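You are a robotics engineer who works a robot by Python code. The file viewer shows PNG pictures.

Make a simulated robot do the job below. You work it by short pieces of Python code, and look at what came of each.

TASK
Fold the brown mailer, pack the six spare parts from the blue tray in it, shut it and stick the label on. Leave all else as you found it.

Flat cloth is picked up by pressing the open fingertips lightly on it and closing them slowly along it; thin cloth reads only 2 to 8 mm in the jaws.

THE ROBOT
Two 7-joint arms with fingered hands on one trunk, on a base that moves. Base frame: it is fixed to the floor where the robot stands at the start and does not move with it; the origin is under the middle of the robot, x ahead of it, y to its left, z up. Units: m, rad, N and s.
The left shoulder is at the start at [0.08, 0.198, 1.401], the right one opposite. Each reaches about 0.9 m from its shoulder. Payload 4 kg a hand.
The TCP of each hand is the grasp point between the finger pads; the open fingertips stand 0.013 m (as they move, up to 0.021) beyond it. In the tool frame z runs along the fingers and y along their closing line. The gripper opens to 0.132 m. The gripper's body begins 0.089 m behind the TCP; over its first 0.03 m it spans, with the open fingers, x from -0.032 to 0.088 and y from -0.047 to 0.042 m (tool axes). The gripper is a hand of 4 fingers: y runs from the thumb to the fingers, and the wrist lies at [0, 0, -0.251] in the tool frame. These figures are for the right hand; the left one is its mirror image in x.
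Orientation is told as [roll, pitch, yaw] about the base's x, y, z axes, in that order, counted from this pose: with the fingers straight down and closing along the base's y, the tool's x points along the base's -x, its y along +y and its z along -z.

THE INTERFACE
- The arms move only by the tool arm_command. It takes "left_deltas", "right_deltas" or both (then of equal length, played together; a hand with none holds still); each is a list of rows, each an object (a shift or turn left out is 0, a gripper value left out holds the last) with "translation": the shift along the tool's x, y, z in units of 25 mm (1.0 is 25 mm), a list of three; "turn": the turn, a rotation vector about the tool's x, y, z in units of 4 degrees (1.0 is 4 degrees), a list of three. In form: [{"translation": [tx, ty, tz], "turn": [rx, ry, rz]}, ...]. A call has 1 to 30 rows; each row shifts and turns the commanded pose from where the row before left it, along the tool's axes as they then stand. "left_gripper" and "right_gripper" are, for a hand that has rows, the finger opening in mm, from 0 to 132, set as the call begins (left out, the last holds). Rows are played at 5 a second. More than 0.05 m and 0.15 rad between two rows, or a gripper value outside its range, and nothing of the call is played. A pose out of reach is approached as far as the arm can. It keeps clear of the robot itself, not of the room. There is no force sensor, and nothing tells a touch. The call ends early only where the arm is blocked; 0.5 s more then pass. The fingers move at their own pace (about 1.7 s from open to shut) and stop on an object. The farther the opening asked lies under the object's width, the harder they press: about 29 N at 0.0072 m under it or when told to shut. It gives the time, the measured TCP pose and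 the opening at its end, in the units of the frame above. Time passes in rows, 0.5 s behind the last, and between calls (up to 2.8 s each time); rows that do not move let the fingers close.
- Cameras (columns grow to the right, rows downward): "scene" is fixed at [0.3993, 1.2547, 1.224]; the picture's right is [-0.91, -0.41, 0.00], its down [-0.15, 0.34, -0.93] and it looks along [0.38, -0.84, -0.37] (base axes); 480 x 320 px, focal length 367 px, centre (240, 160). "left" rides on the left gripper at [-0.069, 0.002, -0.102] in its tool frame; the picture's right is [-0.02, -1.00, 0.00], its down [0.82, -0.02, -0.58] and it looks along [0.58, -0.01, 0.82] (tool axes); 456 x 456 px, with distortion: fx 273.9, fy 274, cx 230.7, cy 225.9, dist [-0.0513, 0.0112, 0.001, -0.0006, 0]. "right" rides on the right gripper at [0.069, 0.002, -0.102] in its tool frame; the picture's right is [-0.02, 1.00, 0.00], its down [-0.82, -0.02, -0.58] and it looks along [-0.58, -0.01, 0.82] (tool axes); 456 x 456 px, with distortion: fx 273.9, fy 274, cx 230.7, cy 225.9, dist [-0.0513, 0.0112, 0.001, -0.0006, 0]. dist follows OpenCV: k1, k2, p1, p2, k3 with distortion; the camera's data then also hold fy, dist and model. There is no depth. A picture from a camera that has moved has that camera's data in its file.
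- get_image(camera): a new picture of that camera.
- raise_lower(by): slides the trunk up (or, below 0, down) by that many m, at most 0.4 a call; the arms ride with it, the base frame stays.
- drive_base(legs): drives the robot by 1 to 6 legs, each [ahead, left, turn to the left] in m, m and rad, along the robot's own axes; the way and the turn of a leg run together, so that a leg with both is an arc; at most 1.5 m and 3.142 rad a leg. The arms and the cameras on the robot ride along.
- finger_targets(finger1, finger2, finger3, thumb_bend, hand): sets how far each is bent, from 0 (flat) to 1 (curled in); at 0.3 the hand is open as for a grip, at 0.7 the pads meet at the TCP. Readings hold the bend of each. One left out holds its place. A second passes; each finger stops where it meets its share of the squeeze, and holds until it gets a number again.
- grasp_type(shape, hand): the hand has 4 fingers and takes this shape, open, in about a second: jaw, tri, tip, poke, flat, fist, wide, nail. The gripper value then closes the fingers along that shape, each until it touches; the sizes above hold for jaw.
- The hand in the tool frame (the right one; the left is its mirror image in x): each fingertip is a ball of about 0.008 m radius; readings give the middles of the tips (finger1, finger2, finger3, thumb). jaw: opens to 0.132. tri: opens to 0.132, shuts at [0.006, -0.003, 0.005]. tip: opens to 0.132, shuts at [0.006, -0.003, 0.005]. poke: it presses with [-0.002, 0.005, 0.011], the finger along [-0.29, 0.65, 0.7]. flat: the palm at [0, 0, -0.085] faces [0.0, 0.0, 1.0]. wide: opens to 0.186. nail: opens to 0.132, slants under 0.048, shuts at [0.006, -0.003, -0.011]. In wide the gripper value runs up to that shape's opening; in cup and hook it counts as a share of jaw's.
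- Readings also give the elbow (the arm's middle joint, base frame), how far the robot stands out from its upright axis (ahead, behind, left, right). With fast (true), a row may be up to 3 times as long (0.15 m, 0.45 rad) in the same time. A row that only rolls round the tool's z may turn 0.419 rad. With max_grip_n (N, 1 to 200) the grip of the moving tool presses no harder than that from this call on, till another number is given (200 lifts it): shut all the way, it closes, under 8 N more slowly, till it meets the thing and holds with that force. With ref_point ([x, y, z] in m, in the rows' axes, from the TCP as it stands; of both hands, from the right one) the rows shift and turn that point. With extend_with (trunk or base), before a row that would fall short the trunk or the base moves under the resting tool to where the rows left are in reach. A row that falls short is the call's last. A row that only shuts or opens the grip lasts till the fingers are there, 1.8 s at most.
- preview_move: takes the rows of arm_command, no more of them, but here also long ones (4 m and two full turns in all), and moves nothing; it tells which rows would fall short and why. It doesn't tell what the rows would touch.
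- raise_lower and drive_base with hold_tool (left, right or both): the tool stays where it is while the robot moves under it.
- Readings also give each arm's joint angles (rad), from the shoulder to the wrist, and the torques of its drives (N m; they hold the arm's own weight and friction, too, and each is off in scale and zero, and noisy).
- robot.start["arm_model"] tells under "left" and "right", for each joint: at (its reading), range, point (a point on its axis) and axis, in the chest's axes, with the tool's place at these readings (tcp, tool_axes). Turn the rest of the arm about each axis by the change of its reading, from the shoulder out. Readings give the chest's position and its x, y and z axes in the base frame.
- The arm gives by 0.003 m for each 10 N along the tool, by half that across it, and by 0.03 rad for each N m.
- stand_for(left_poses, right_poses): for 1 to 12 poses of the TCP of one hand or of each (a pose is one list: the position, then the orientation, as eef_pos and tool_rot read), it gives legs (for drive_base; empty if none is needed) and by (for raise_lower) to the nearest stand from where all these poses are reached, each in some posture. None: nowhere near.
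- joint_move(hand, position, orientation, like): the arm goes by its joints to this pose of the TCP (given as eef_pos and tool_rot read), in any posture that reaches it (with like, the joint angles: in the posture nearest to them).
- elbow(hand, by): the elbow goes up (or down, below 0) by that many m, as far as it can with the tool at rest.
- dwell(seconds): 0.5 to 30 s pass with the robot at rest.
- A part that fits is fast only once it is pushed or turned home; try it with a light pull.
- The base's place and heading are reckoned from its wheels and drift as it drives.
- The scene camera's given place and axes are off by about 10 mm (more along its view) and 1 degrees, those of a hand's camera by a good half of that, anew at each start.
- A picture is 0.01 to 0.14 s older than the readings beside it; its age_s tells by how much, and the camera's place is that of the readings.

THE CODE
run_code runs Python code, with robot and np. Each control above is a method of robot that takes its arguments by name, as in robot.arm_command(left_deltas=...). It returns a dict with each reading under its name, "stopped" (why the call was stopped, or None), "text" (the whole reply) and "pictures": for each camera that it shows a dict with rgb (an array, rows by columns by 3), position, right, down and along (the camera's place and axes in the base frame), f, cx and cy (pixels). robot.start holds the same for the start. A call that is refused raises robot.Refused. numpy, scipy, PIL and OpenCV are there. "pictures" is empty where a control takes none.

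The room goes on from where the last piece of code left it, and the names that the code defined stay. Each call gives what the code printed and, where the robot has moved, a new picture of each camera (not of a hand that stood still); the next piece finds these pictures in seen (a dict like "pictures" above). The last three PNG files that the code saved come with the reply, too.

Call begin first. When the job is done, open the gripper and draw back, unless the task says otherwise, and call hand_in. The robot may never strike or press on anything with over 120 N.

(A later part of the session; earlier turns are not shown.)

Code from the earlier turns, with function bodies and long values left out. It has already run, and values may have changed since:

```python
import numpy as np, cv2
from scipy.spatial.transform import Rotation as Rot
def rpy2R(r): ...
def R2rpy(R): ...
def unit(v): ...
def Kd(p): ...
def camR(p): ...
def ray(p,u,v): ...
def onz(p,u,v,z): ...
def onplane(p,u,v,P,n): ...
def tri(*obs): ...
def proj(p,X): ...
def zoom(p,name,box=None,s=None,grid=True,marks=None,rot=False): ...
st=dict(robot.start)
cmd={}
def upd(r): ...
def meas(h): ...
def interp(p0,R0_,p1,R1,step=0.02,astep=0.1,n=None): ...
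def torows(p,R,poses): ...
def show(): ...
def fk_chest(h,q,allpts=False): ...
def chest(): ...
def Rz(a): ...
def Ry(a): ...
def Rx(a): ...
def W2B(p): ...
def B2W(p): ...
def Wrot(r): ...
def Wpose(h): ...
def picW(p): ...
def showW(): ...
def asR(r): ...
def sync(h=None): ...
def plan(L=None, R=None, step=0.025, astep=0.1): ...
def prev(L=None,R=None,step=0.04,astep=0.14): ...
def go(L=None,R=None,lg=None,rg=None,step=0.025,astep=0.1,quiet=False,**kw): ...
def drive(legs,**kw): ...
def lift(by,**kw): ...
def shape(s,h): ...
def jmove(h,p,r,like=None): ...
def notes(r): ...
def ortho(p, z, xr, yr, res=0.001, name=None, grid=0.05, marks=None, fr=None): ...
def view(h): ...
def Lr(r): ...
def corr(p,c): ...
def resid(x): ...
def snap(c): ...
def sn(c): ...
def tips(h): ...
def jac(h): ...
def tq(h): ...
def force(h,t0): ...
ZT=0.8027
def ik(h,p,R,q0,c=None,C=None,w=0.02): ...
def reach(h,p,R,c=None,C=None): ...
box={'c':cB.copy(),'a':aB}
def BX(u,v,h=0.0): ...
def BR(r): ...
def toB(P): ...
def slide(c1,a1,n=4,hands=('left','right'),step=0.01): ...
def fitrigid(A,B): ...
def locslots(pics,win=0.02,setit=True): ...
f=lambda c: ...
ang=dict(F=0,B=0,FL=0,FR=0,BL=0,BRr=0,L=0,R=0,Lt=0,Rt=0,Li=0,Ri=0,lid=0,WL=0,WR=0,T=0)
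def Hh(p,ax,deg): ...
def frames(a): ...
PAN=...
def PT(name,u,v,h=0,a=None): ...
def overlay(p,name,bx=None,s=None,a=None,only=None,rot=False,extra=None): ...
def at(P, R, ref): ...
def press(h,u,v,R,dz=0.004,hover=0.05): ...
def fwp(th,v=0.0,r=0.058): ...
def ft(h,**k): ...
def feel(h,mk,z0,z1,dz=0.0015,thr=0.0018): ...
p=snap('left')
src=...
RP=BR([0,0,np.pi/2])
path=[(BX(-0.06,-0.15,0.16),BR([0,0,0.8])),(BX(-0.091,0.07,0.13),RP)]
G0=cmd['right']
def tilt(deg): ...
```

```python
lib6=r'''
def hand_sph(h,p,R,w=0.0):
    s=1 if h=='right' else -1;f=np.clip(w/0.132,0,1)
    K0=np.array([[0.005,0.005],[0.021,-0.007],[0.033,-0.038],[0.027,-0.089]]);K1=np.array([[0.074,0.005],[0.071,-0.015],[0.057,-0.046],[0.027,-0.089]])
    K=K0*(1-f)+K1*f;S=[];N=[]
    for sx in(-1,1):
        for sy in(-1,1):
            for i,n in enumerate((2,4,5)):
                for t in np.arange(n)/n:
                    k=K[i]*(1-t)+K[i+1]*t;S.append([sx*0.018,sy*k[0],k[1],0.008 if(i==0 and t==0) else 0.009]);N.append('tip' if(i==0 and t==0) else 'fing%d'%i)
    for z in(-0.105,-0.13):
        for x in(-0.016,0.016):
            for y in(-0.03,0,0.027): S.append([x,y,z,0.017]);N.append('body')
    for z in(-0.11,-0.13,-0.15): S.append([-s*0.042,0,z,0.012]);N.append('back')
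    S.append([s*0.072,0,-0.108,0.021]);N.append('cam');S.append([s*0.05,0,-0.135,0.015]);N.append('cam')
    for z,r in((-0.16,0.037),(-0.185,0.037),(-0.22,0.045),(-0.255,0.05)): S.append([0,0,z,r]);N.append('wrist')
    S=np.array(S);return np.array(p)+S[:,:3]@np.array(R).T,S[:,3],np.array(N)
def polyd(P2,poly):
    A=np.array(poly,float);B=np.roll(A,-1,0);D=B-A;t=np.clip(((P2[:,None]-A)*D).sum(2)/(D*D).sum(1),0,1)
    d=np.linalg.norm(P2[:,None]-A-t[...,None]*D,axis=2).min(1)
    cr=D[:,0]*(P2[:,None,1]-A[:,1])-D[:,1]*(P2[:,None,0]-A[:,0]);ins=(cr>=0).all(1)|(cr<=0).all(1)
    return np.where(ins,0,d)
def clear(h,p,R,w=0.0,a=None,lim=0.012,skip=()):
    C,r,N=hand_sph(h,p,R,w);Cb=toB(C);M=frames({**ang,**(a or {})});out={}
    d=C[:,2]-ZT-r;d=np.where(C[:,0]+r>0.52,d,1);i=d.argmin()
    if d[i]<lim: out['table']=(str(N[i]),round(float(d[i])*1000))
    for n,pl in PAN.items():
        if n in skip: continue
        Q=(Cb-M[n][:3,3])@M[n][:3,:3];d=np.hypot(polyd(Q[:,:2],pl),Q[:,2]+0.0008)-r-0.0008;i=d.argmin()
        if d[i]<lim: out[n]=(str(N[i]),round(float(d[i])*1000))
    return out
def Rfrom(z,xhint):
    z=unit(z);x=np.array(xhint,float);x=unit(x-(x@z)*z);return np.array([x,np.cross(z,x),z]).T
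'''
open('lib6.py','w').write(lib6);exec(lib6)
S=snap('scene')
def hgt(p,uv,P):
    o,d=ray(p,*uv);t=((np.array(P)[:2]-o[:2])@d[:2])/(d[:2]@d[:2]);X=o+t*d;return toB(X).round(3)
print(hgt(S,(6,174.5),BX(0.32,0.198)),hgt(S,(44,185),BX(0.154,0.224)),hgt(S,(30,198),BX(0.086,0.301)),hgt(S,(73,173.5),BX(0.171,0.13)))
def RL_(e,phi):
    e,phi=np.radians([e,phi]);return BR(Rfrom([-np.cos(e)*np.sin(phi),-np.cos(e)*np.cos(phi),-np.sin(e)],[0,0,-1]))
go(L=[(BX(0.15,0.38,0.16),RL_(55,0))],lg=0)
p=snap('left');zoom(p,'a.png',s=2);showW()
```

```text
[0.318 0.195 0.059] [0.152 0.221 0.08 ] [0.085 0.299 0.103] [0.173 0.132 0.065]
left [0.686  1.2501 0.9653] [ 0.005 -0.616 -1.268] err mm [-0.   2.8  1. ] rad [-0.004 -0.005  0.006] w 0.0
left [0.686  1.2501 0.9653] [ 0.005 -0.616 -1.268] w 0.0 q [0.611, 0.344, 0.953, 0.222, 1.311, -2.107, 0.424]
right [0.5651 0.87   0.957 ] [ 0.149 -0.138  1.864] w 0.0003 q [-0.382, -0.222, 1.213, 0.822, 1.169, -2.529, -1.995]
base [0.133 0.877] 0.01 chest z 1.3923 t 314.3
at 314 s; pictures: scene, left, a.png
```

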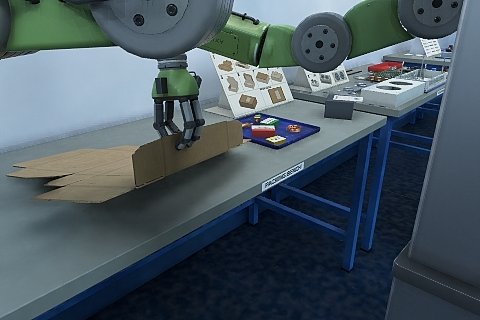

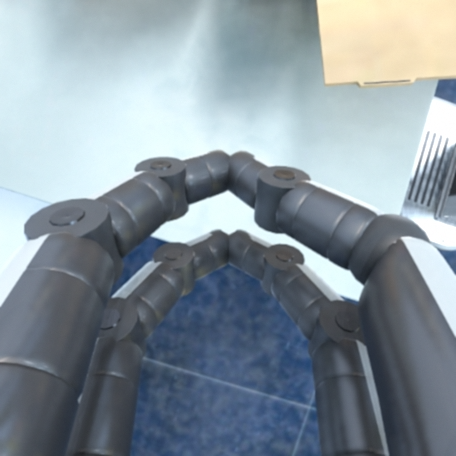

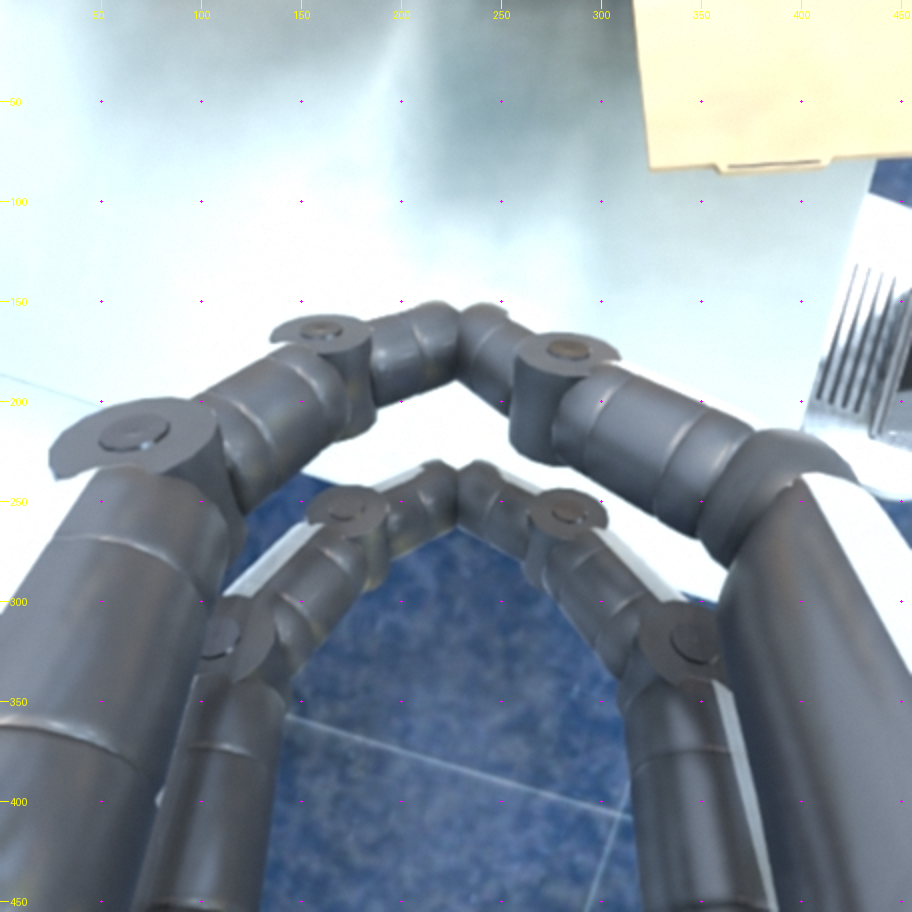

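```python
keep=dict(cmd)
drive([[0.08,0.05,0]],hold_tool='both');lift(-0.12,hold_tool='both');showW()
print([(cmd[h][0]-keep[h][0]).round(4) for h in cmd])
def bwp(th,r=0.10,v=0.108,lid=0):
    e=np.interp(th,[28,45,90,138],[14,14,22,45]);ph=np.interp(th,[28,45,70,90,138],[0,10,27,32,15])
    R=RL_(e,ph);t=np.radians(th);n=Rz(box['a'])@np.array([np.sin(t),0,-np.cos(t)]);rad=Rz(box['a'])@np.array([np.cos(t),0,np.sin(t)])
    P=BX(0.092,v,-0.0008)+r*rad;ref=np.array([-0.018*np.interp(th,[60,90],[1,0.0]),0,0.005]);p,_=at(P,R,ref)
    C,rr,N=hand_sph('left',p,R);m=toB(C)[:,1]<0.132
    d=((C[m]-P)@n-rr[m]-0.0008).min();return (p-n*d,R)
for th in(26,35,45,60,75,90,105,120,138):
    p,R=bwp(th);o=reach('left',p,R);print(th,toB(p).round(3),clear('left',p,R,a=dict(B=th)),round(o[1],4),o[0].round(2),o[2][3:5].round(2).tolist())
RH=BR([0,-0.26,0])
for th in(100,108,115): print(clear('right',BX(-0.02,0.035,0.012),RH,0.132,a=dict(B=th,lid=10),lim=0.03))
print(reach('right',BX(-0.02,0.035,0.012),RH)[:2])
```

```text
!! right hand out of reach, approached as far as the arm can: row 1
left [0.6847 1.2496 0.9658] [ 0.005 -0.615 -1.27 ] w 0.0 q [0.623, -0.236, 1.447, 0.405, 1.405, -2.25, 0.557]
right [0.5663 0.8696 0.9596] [ 0.154 -0.145  1.864] w 0.0003 q [-0.328, -0.686, 1.44, 1.103, 1.279, -2.658, -1.932]
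base [0.211 0.927] 0.011 chest z 1.3826 t 319.0
[array([-0.0013,  0.0023,  0.0015]), array([-0.0001, -0.0001,  0.0015])]
26 [0.193 0.117 0.005] {'table': ('tip', -20), 'B': ('fing1', -3), 'lid': ('fing1', 0), 'BL': ('fing2', -9), 'WL': ('fing1', -1)} 0.0325 [ 0.23  0.64 -0.12  0.38 -2.2   1.56  2.04] [[0.5, 1.18, 1.12], [0.55, 1.19, 1.03]]
35 [0.19  0.117 0.018] {'table': ('tip', -7), 'B': ('fing1', -2), 'lid': ('fing1', 0), 'BL': ('fing2', -4), 'WL': ('fing1', -5)} 0.0333 [ 0.23  0.71 -0.28  0.54 -2.29  1.65  2.06] [[0.49, 1.18, 1.12], [0.55, 1.19, 1.03]]
45 [0.184 0.117 0.034] {'table': ('tip', 9), 'B': ('fing1', 3), 'lid': ('fing1', 0), 'BL': ('fing2', 4), 'WL': ('fing2', -6)} 0.0359 [ 0.23  0.77 -0.36  0.6   1.83 -1.76 -0.02] [[0.5, 1.18, 1.12], [0.56, 1.2, 1.04]]
60 [0.167 0.117 0.057] {'B': ('fing1', 9), 'lid': ('fing1', 0), 'BL': ('fing1', 12), 'WL': ('cam', -11)} 0.0313 [ 0.21  0.75 -0.2   0.52 -2.61  1.95  1.95] [[0.52, 1.18, 1.14], [0.58, 1.19, 1.06]]
75 [0.148 0.115 0.082] {'lid': ('fing1', 0), 'WL': ('fing1', 0)} 0.0218 [ 0.17  1.04 -0.3   0.18  1.72 -1.99 -0.08] [[0.53, 1.17, 1.15], [0.6, 1.19, 1.08]]
90 [0.12  0.112 0.101] {'B': ('fing1', 9), 'lid': ('fing1', 0), 'BL': ('fing1', 10), 'WL': ('fing1', 1)} 0.0001 [ 0.14  0.73  0.18  0.15  1.76 -2.12  0.09] [[0.55, 1.17, 1.18], [0.62, 1.18, 1.1]]
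105 [0.089 0.112 0.104] {'B': ('fing0', 7), 'lid': ('fing1', 0), 'BL': ('fing1', 9), 'WL': ('fing1', -1)} 0.0001 [ 0.12  0.11  0.93  0.22  1.68 -2.04  0.26] [[0.47, 1.15, 1.16], [0.55, 1.16, 1.1]]
120 [0.062 0.112 0.099] {'B': ('tip', 7), 'lid': ('fing1', 0), 'BL': ('fing0', 12), 'WL': ('fing1', -3)} 0.0 [ 0.08 -0.24  1.21  0.39  1.54 -1.92  0.34] [[0.41, 1.14, 1.15], [0.49, 1.15, 1.1]]
138 [0.033 0.111 0.086] {'B': ('tip', 9), 'lid': ('fing0', 0), 'WL': ('fing1', -1)} 0.0 [ 0.   -0.48  1.18  0.79  1.35 -1.81  0.52] [[0.35, 1.13, 1.13], [0.44, 1.13, 1.08]]
{'table': ('tip', -4), 'base': ('tip', -5), 'F': ('cam', 11), 'L': ('tip', 21)}
{'table': ('tip', -4), 'base': ('tip', -5), 'F': ('cam', 11), 'lid': ('wrist', 14), 'T': ('wrist', -2), 'L': ('tip', 21)}
{'table': ('tip', -4), 'base': ('tip', -5), 'F': ('cam', 11), 'lid': ('wrist', -13), 'T': ('wrist', -40), 'L': ('tip', 21)}
(array([-0.39009032, -0.57995854,  0.85268968,  1.31541433,  0.44194354,
       -1.58500223, -0.99444681]), np.float64(2.313686464787202e-05))
at 319 s; pictures: scene
```

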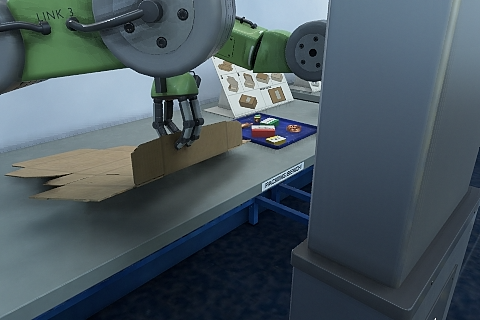

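```python
drive([[0.0,0.0,-0.3]],hold_tool='both');lift(-0.08,hold_tool='both');showW()
def RL2(e,phi,roll):
    e,phi,ro=np.radians([e,phi,roll]);return BR(Rfrom([-np.cos(e)*np.sin(phi),-np.cos(e)*np.cos(phi),-np.sin(e)],[0,0,-1])@Rz(-ro))
print(toB(BX(0,0,0)+RL2(0,0,90)@np.array([-1,0,0])))
def bwp(th,r=0.10,v=0.112,roll=None):
    e=np.interp(th,[38,48,58,90,138],[12,4,4,15,35]);ph=np.interp(th,[38,58,75,90,138],[0,0,14,20,12])
    if roll is None: roll=np.interp(th,[46,58,90,138],[0,90,90,45])
    R=RL2(e,ph,roll);t=np.radians(th);n=Rz(box['a'])@np.array([np.sin(t),0,-np.cos(t)]);rad=Rz(box['a'])@np.array([np.cos(t),0,np.sin(t)])
    P=BX(0.092,v,-0.0008)+r*rad;p,_=at(P,R,[0,0,0.005])
    C,rr,N=hand_sph('left',p,R);m=toB(C)[:,1]<0.135
    d=((C[m]-P)@n-rr[m]-0.0008).min();return (p-n*d,R)
for th in(38,42,46,49,52,55,58,75,90,105,120,138):
    p,R=bwp(th);o=reach('left',p,R);print(th,toB(p).round(3),clear('left',p,R,a=dict(B=th)),round(o[1],4),o[0].round(2))
```

```text
!! right hand out of reach, approached as far as the arm can: row 1
left [0.6868 1.2497 0.9668] [ 0.006 -0.617 -1.273] w 0.0 q [1.063, -0.37, 1.576, 0.429, 1.499, -2.417, 0.562]
right [0.5664 0.8695 0.9614] [ 0.149 -0.147  1.862] w 0.0003 q [-0.611, -0.374, 1.353, 0.892, 1.306, -2.688, -1.922]
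base [0.214 0.931] -0.288 chest z 1.3716 t 324.2
[ 1.00000000e+00 -7.64703368e-17  2.22044605e-16]
38 [0.196 0.117 0.029] {'table': ('back', 0), 'B': ('fing1', 5), 'lid': ('fing1', 0), 'BL': ('fing2', 4), 'WL': ('fing2', -9)} 0.0001 [ 0.65  0.51  0.17  0.17  1.93 -1.78 -0.17]
42 [0.194 0.117 0.036] {'table': ('back', 1), 'B': ('fing1', 7), 'lid': ('fing1', 0), 'BL': ('fing2', 6), 'WL': ('fing2', -9)} 0.0002 [ 0.66  0.58  0.03  0.2   1.99 -1.83 -0.18]
46 [0.191 0.117 0.043] {'table': ('back', 2), 'B': ('fing1', 9), 'lid': ('fing1', 0), 'BL': ('fing2', 7), 'WL': ('fing2', -8)} 0.0007 [ 0.66  0.69 -0.21  0.33  2.05 -1.89 -0.16]
49 [0.187 0.117 0.049] {'table': ('back', 8), 'B': ('fing1', 9), 'lid': ('fing1', 0), 'BL': ('fing2', 2), 'WL': ('fing2', -10)} 0.0002 [ 0.66  0.62 -0.06  0.24  2.09 -1.92  0.23]
52 [0.182 0.117 0.056] {'B': ('fing1', 1), 'lid': ('fing1', 1), 'BL': ('fing1', 2), 'WL': ('fing1', -7)} 0.0002 [ 0.67  0.43  0.24  0.16  2.09 -1.92  0.67]
55 [0.183 0.117 0.058] {'B': ('fing1', 12), 'lid': ('fing1', 0), 'BL': ('back', 4), 'WL': ('fing2', -9)} 0.0001 [ 0.67  0.39  0.26  0.23  2.09 -1.93  1.1 ]
58 [0.178 0.117 0.064] {'lid': ('fing1', 0), 'BL': ('back', 9), 'WL': ('fing2', -6)} 0.0 [ 0.67  0.29  0.35  0.3   2.1  -1.94  1.56]
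75 [0.149 0.117 0.089] {'B': ('fing0', 10), 'lid': ('fing1', 0), 'WL': ('fing1', 1)} 0.0001 [ 0.64  0.21  0.58  0.29  2.03 -2.16  1.77]
90 [0.12  0.117 0.1  ] {'B': ('fing1', 6), 'lid': ('tip', 0), 'BL': ('fing1', 6), 'WL': ('fing1', 2)} 0.0 [ 0.61  0.04  0.87  0.24  1.97 -2.23  1.85]
105 [0.093 0.116 0.104] {'B': ('fing1', 6), 'lid': ('tip', 0), 'BL': ('fing1', 7), 'WL': ('fing1', 3)} 0.0 [ 0.6  -0.28  1.24  0.24  1.83 -2.11  1.59]
120 [0.065 0.116 0.101] {'B': ('fing0', 7), 'lid': ('tip', 0), 'BL': ('fing1', 8), 'WL': ('fing0', 3)} 0.0001 [ 0.57 -0.55  1.46  0.33  1.69 -1.99  1.33]
138 [0.035 0.116 0.087] {'B': ('fing0', 8), 'lid': ('tip', 0), 'BL': ('fing1', 9), 'WL': ('tip', 2)} 0.0 [ 0.52 -0.78  1.41  0.73  1.55 -1.9   1.13]
at 324 s; pictures: scene
```

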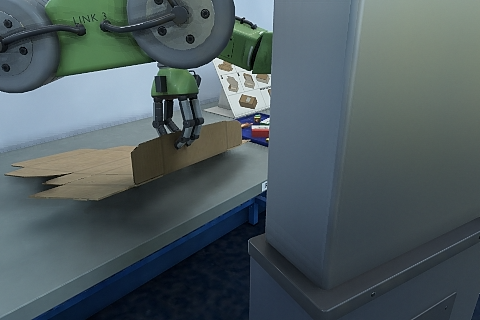

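```python
def bwp(th,r=0.103,v=0.112,roll=None):
    e=np.interp(th,[38,46,52,58,90,138],[16,12,6,5,15,35]);ph=np.interp(th,[38,58,75,90,138],[0,0,14,20,12])
    if roll is None: roll=np.interp(th,[46,58,90,138],[0,90,90,45])
    R=RL2(e,ph,roll);t=np.radians(th);n=Rz(box['a'])@np.array([np.sin(t),0,-np.cos(t)]);rad=Rz(box['a'])@np.array([np.cos(t),0,np.sin(t)])
    P=BX(0.092,v,-0.0008)+r*rad;p,_=at(P,R,[0,0,0.005])
    C,rr,N=hand_sph('left',p,R);m=toB(C)[:,1]<0.135
    d=((C[m]-P)@n-rr[m]-0.0008).min();return (p-n*d,R)
p38,R38=bwp(38);print(toB(p38),clear('left',p38,R38,a=dict(B=38)))
go(R=[tilt(13.5)],step=0.01)
dv=Rz(box['a'])@np.array([0,1.,0])
path=[(p38+dv*0.19+[0,0,0.07],RL2(30,0,0)),(p38+dv*0.13+[0,0,0.003],R38)]
if prev(L=path+[(p38,R38)]):
    go(L=path,step=0.015,astep=0.07);zoom(snap('left'),'a.png',s=2);showW()
```

```text
[0.20150445 0.11680631 0.02771861] {'table': ('tip', 3), 'B': ('fing1', 9), 'lid': ('fing1', 1), 'BL': ('fing2', 9), 'WL': ('fing2', -9)}
right [0.5711 0.8679 0.9678] [ 0.17  -0.16   1.857] err mm [ 1.   0.1 -2.3] rad [-0.005 -0.001  0.   ] w 0.0002
every row is in reach
left [0.7755 1.1325 0.8356] [-0.008 -1.293 -1.267] err mm [ 0.9 -2.8  0.6] rad [-0.002  0.002 -0.004] w 0.0
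left [0.7755 1.1325 0.8356] [-0.008 -1.293 -1.267] w 0.0 q [0.93, 0.527, 0.29, 0.077, 1.817, -2.028, -0.066]
right [0.5711 0.8679 0.9681] [ 0.17  -0.16   1.857] w 0.0002 q [-0.593, -0.379, 1.504, 0.731, 1.34, -2.71, -1.913]
base [0.214 0.931] -0.288 chest z 1.3587 t 328.9
at 329 s; pictures: scene, right, left, a.png
```

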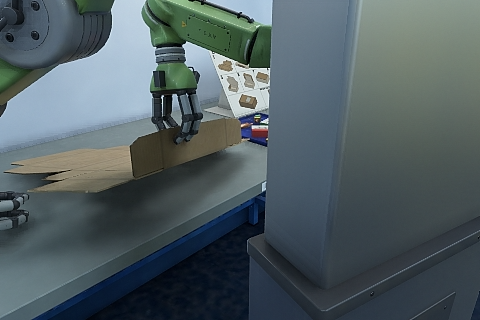

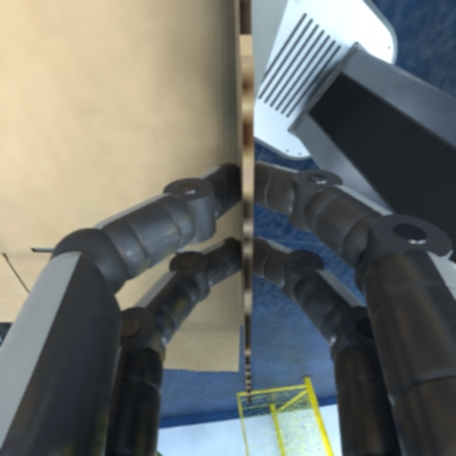

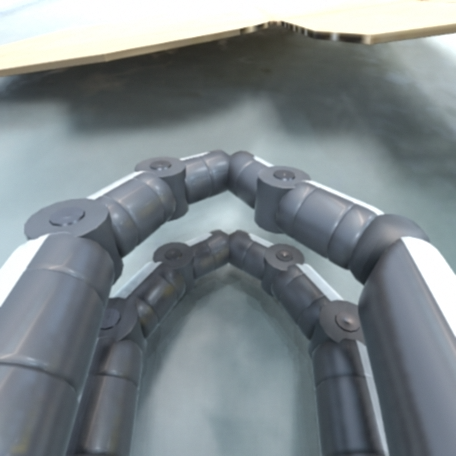

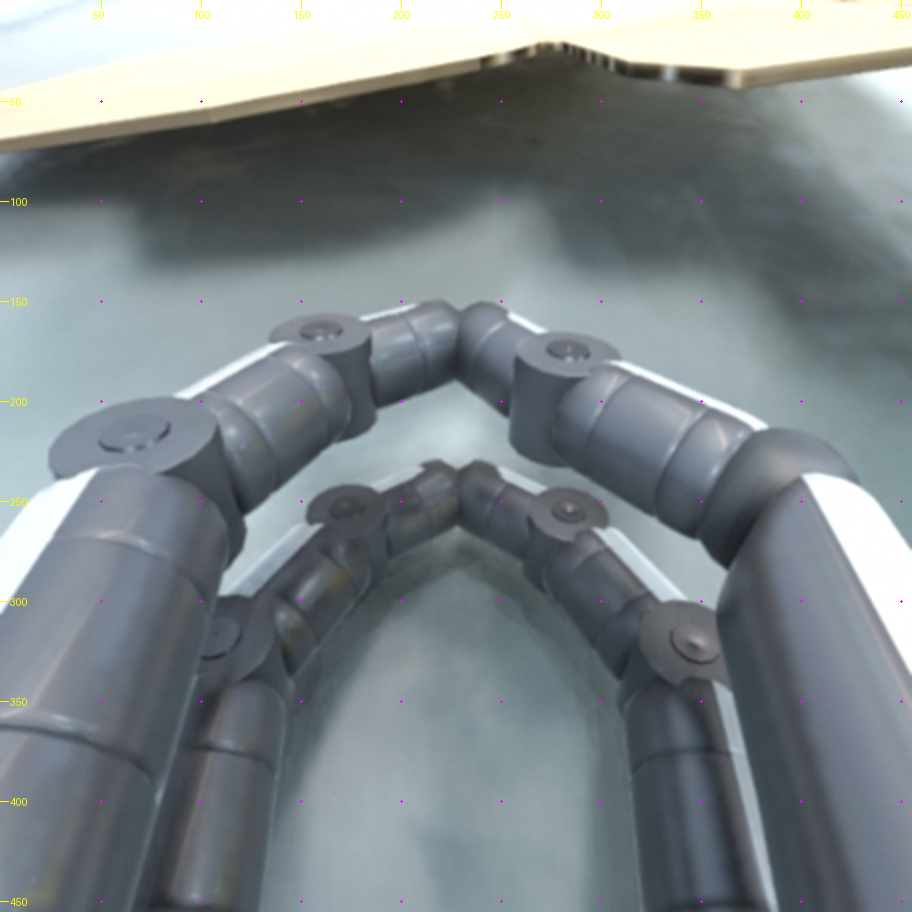

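```python
go(L=(p38,R38),step=0.012)
zoom(snap('left'),'a.png',s=2)
go(R=[tilt(d) for d in(10,7,4,2,0.2)],step=0.01)
zoom(snap('scene'),'b.png',(0,60,280,300),s=4)
```

```text
left [0.8129 1.0082 0.8334] [-0.009 -1.292 -1.264] err mm [-0.1 -2.9  1.4] rad [-0.001  0.002 -0.002] w 0.0
right [0.5476 0.8815 0.8607] [3.000e-03 1.000e-03 1.875e+00] err mm [ 0.5  1.8 -0.3] rad [-0.003 -0.001  0.004] w 0.0003
at 335 s; pictures: scene, right, left, a.png, b.png
```

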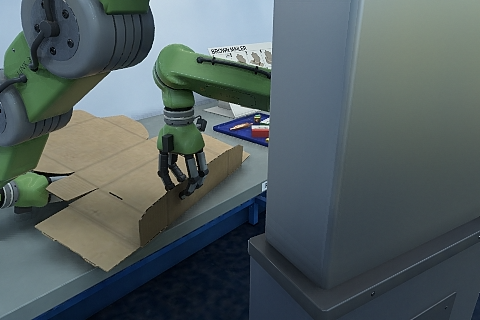

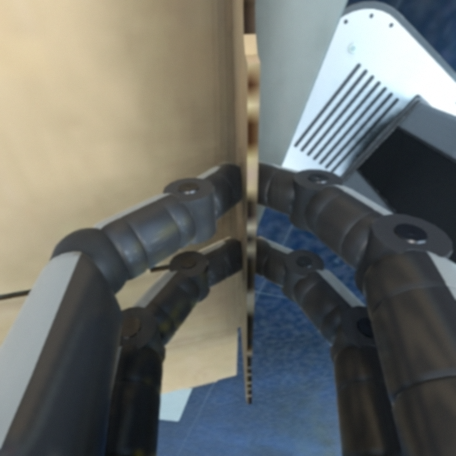

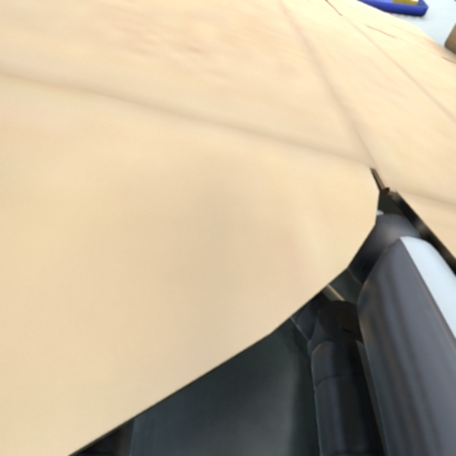

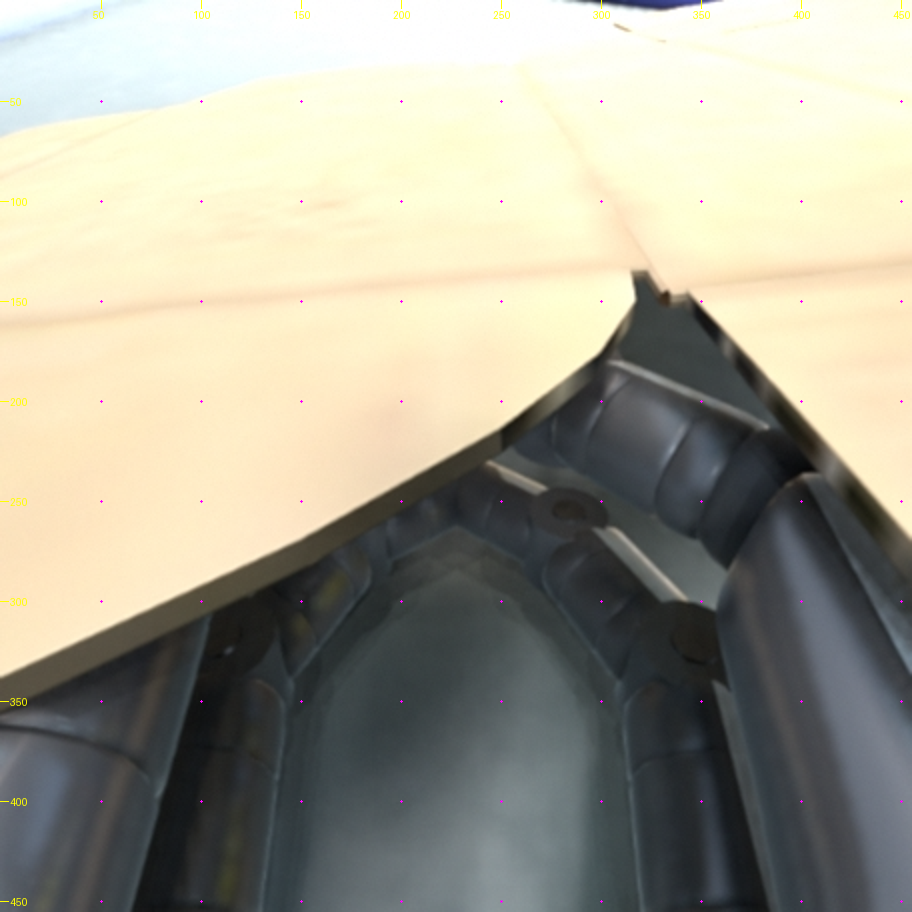

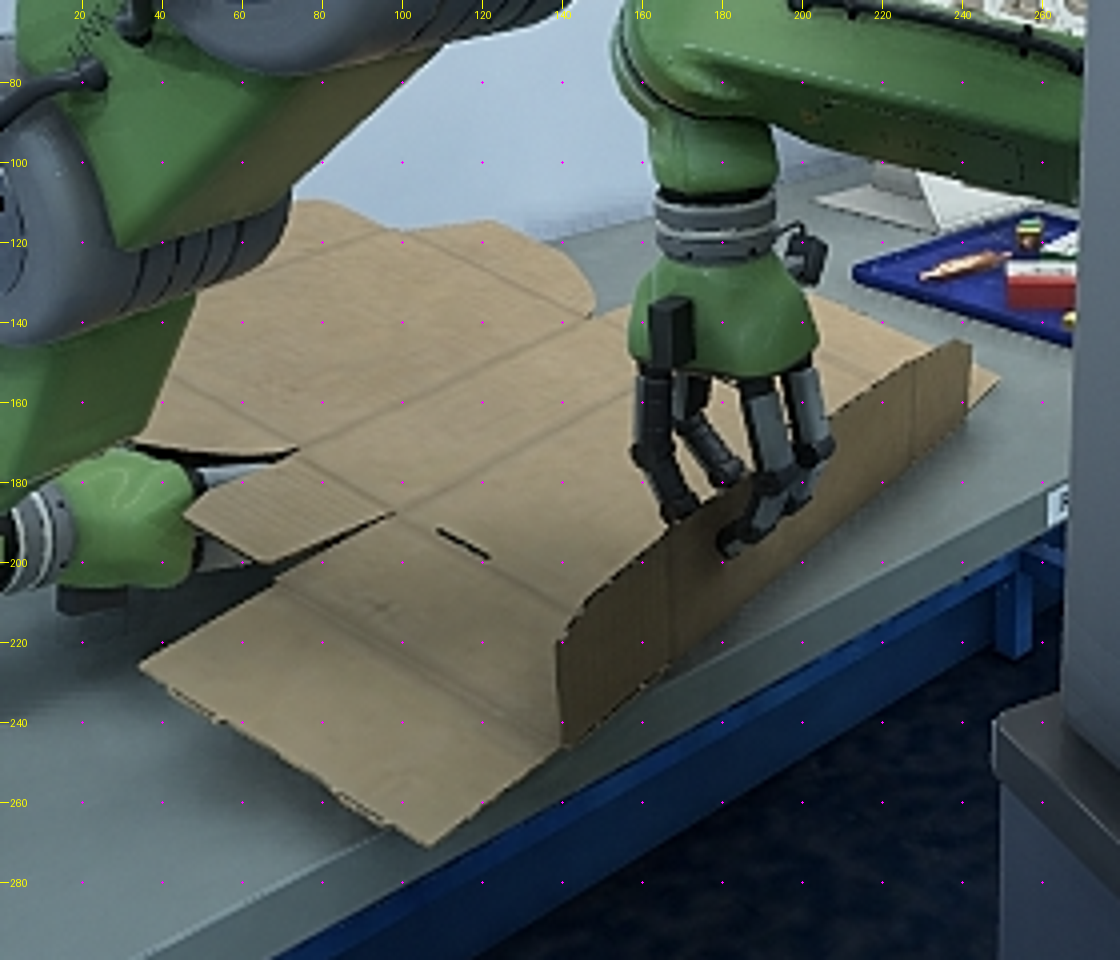

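```python
go(R=[(None,None)],rg=50);upd(robot.dwell(seconds=0.5))
go(R=(BX(-0.0915,0.07,0.125),RP),step=0.012)
RH=BR([0,-0.2,0])
go(R=[(BX(-0.06,0.05,0.14),BR([0,-0.1,0.8])),(BX(-0.02,0.03,0.12),RH)],rg=132,step=0.012)
overlay(snap('right'),'a.png',s=2,a=dict(B=30))
overlay(snap('scene'),'b.png',(0,60,280,300),s=4,a=dict(B=30))
```

```text
right [0.5478 0.8818 0.8604] [2.000e-03 1.000e-03 1.874e+00] err mm [ 0.8  2.  -0.6] rad [-0.003 -0.001  0.003] w 0.0513
right [0.5489 0.8812 0.9306] [1.000e-03 1.000e-03 1.833e+00] err mm [2.  1.4 1.3] rad [-0.001  0.001  0.002] w 0.0514
right [0.6274 0.8643 0.9227] [ 0.002 -0.199  0.3  ] err mm [ 0.3  1.6 -1.6] rad [0.002 0.002 0.   ] w 0.131
at 343 s; pictures: scene, right, a.png, b.png
```

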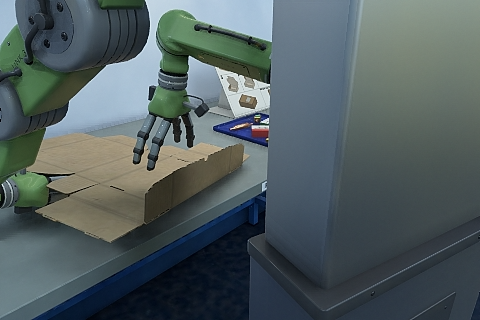

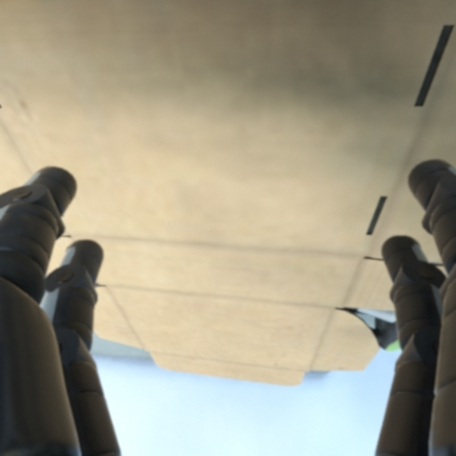

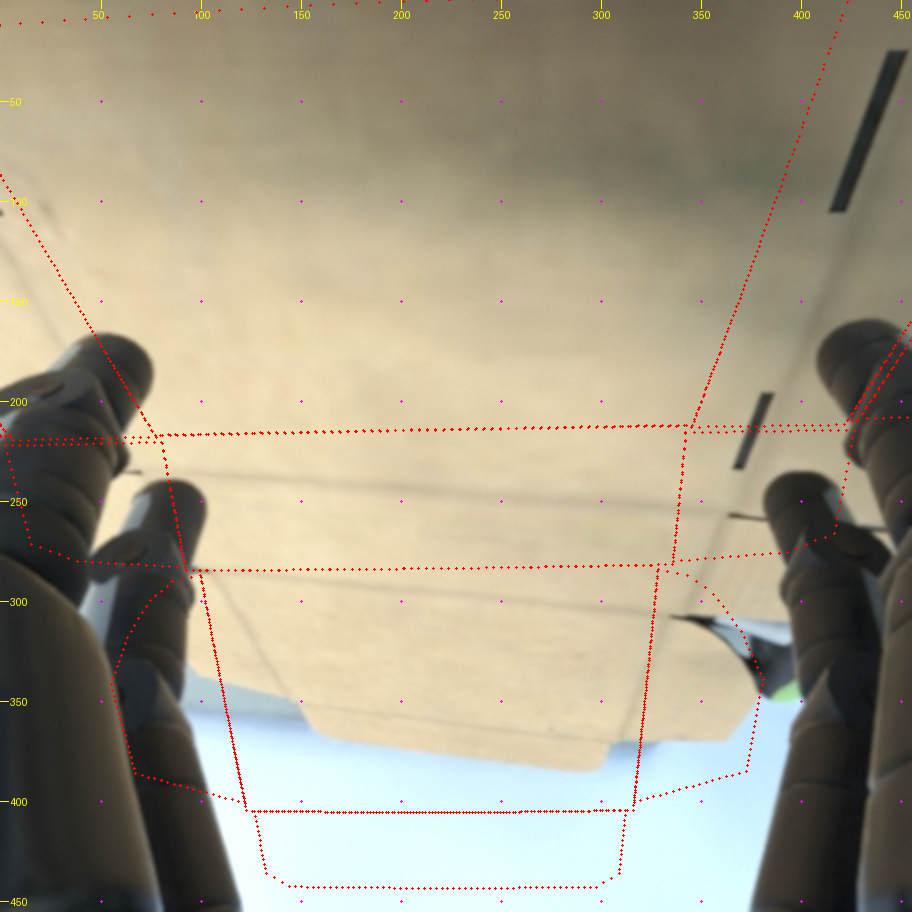

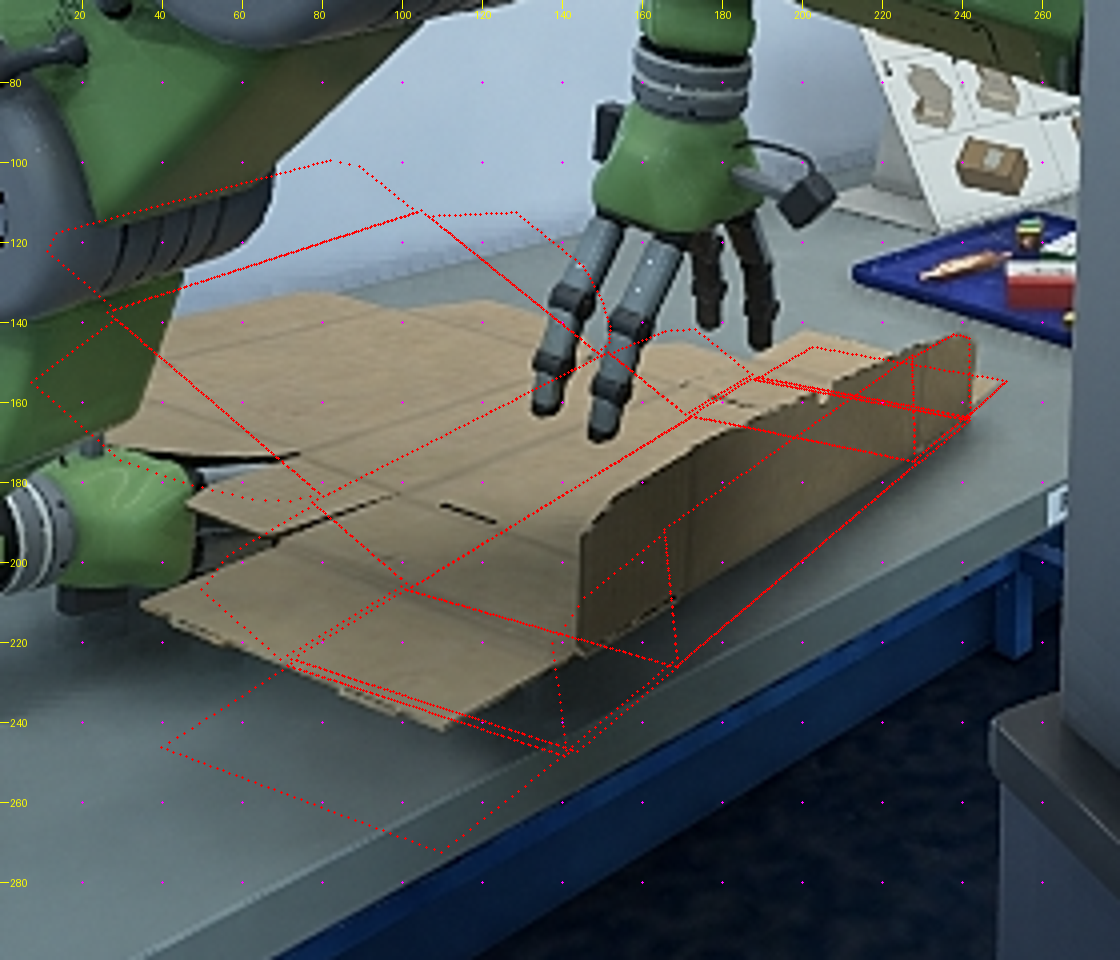

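```python
RH=BR([0,-0.2,0]);HREF=(0.018,0,0.005)
go(R=at(BX(-0.012,0.03,0.08),RH,HREF),step=0.012,quiet=True);t0=tq('right')
go(R=at(BX(-0.012,0.03,0.014),RH,HREF),step=0.006)
go(R=at(BX(-0.012,0.03,-0.002),RH,HREF),step=0.004);print(force('right',t0),toB(tips('right')).round(3))
overlay(snap('right'),'a.png',s=2,a=dict(B=36))
overlay(snap('scene'),'b.png',(0,60,280,300),s=4,a=dict(B=36))
```

```text
right [0.6521 0.8723 0.8308] [ 0.002 -0.204  0.3  ] err mm [1.5 2.3 4. ] rad [ 0.003 -0.003  0.   ] w 0.131
right [0.6543 0.8726 0.8193] [ 0.    -0.202  0.3  ] err mm [3.7 2.6 8.5] rad [ 0.001 -0.002 -0.   ] w 0.132
[  4.5751916    1.03216372 -22.35321843] [[-0.008  0.106  0.006]
 [ 0.027  0.106  0.014]
 [ 0.028 -0.042  0.014]
 [-0.007 -0.044  0.007]]
at 348 s; pictures: scene, right, a.png, b.png
```

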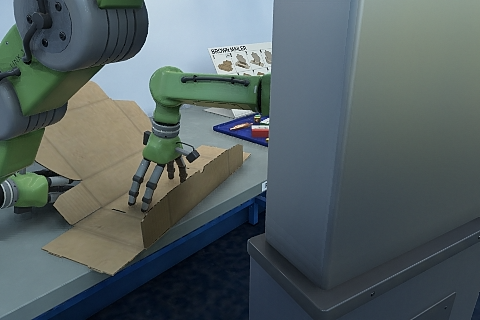

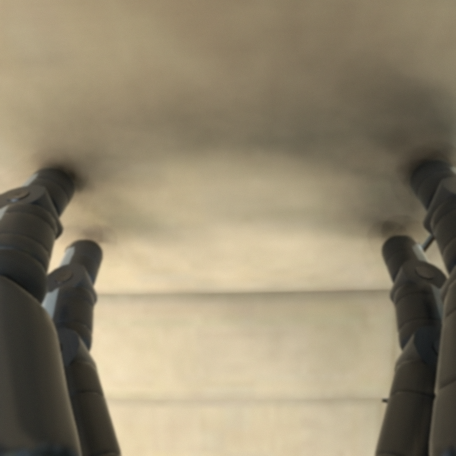

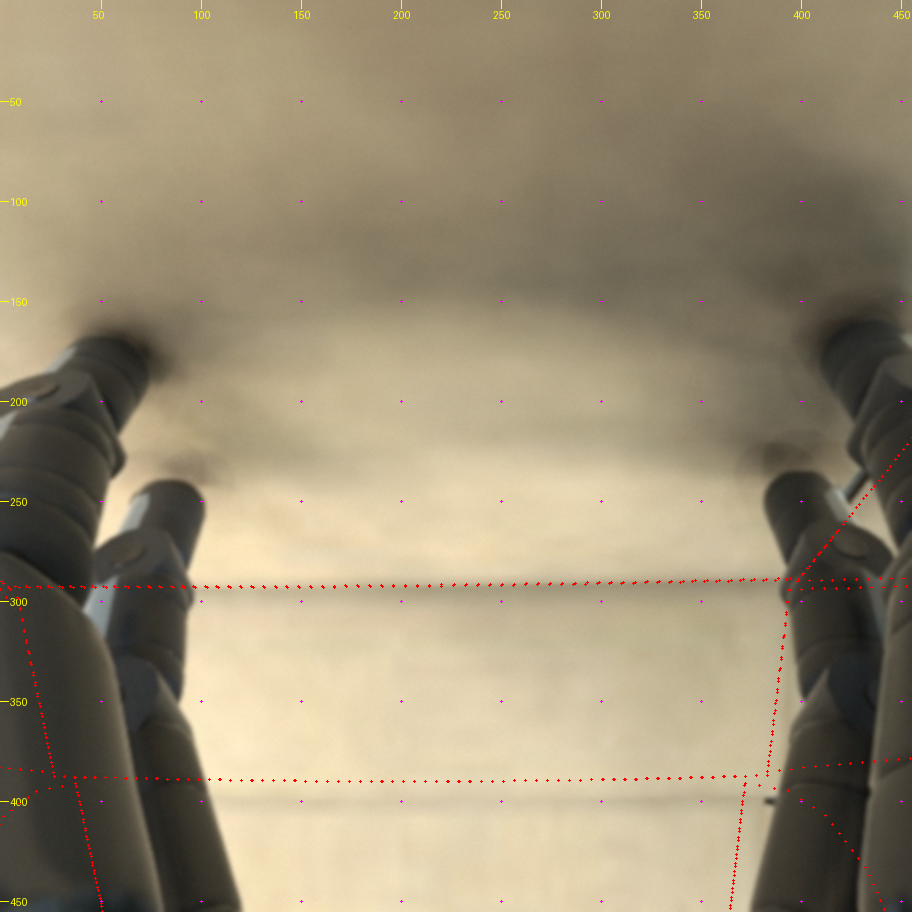

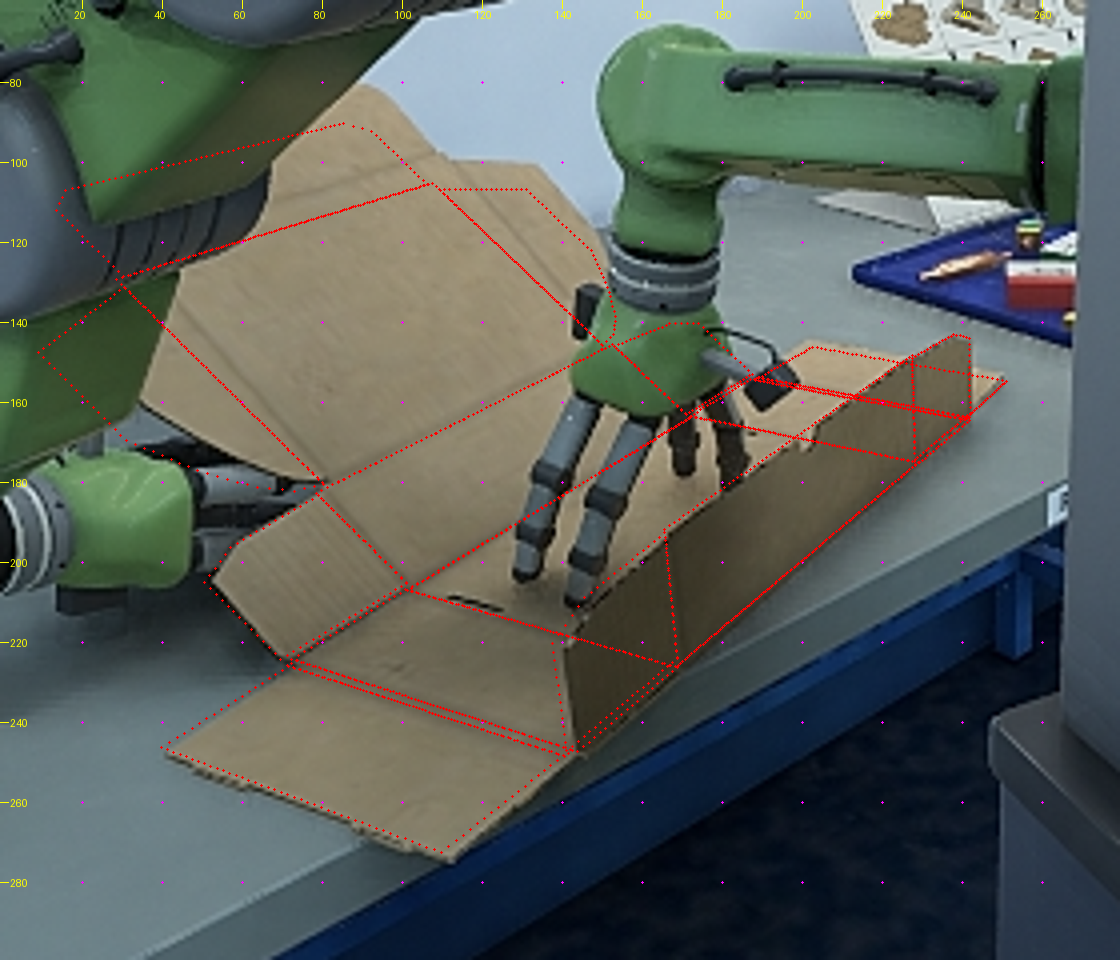

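```python
path=[bwp(t) for t in(42,46,49,52,55,58,62)]
if prev(L=path+[bwp(t) for t in(75,90,100)]):
    go(L=path,step=0.008,astep=0.1)
    overlay(snap('scene'),'b.png',(0,30,280,300),s=4,a=dict(B=62));showW()
```

```text
every row is in reach
left [0.7854 1.0006 0.8788] [-1.464e+00  1.000e-03  2.390e-01] err mm [-0.6 -2.4  1.2] rad [-0.002  0.    -0.004] w 0.0
left [0.7854 1.0006 0.8788] [-1.464e+00  1.000e-03  2.390e-01] w 0.0 q [0.654, 0.147, 0.66, 0.197, 2.061, -1.981, 1.644]
right [0.654  0.8724 0.8193] [-0.002 -0.201  0.304] w 0.1311 q [-0.644, -0.319, 1.127, 0.738, 0.468, -1.604, -1.042]
base [0.214 0.931] -0.288 chest z 1.3574 t 352.6
at 353 s; pictures: scene, left, b.png
```

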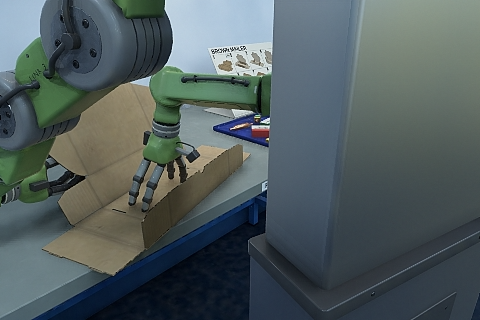

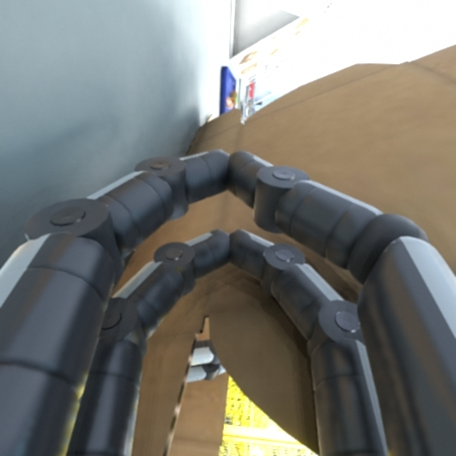

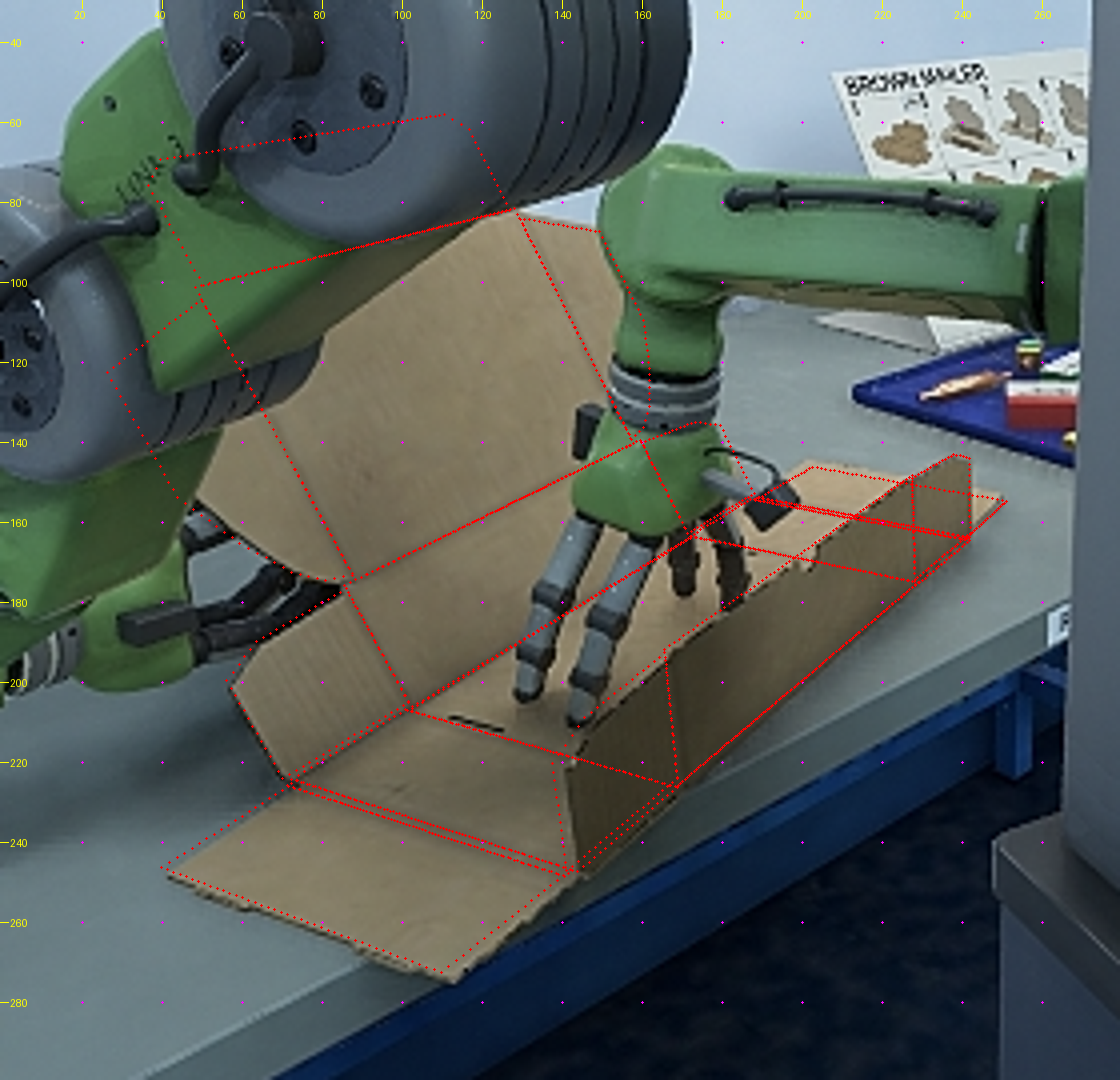

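```python
for th in(95,100,105): print(th,clear('right',*Wpose('right'),0.132,a=dict(B=th,lid=3),lim=0.04,skip=('base','L')))
path=[bwp(t,r=r_,v=v_) for t,r_,v_ in((68,0.1,0.108),(75,0.096,0.10),(82,0.092,0.095),(90,0.09,0.09),(96,0.09,0.09),(101,0.09,0.09))]
go(L=path,step=0.008,astep=0.1)
overlay(snap('scene'),'b.png',(0,0,280,300),s=4,a=dict(B=101));showW()
```

```text
95 {'table': ('tip', 0), 'F': ('cam', 7), 'lid': ('back', 37)}
100 {'table': ('tip', 0), 'F': ('cam', 7), 'lid': ('back', 23), 'T': ('wrist', 24)}
105 {'table': ('tip', 0), 'F': ('cam', 7), 'lid': ('back', 7), 'T': ('wrist', -1)}
left [0.7249 0.9586 0.9006] [-1.223 -0.167 -0.077] err mm [ 0.5 -1.8  2.1] rad [0.001 0.002 0.001] w 0.0
left [0.7249 0.9586 0.9006] [-1.223 -0.167 -0.077] w 0.0 q [0.538, -0.215, 1.063, 0.44, 1.895, -2.124, 1.765]
right [0.653  0.8729 0.8182] [ 0.    -0.202  0.302] w 0.1315 q [-0.644, -0.323, 1.138, 0.74, 0.471, -1.618, -1.031]
base [0.214 0.931] -0.288 chest z 1.3538 t 355.7
at 356 s; pictures: scene, left, b.png
```

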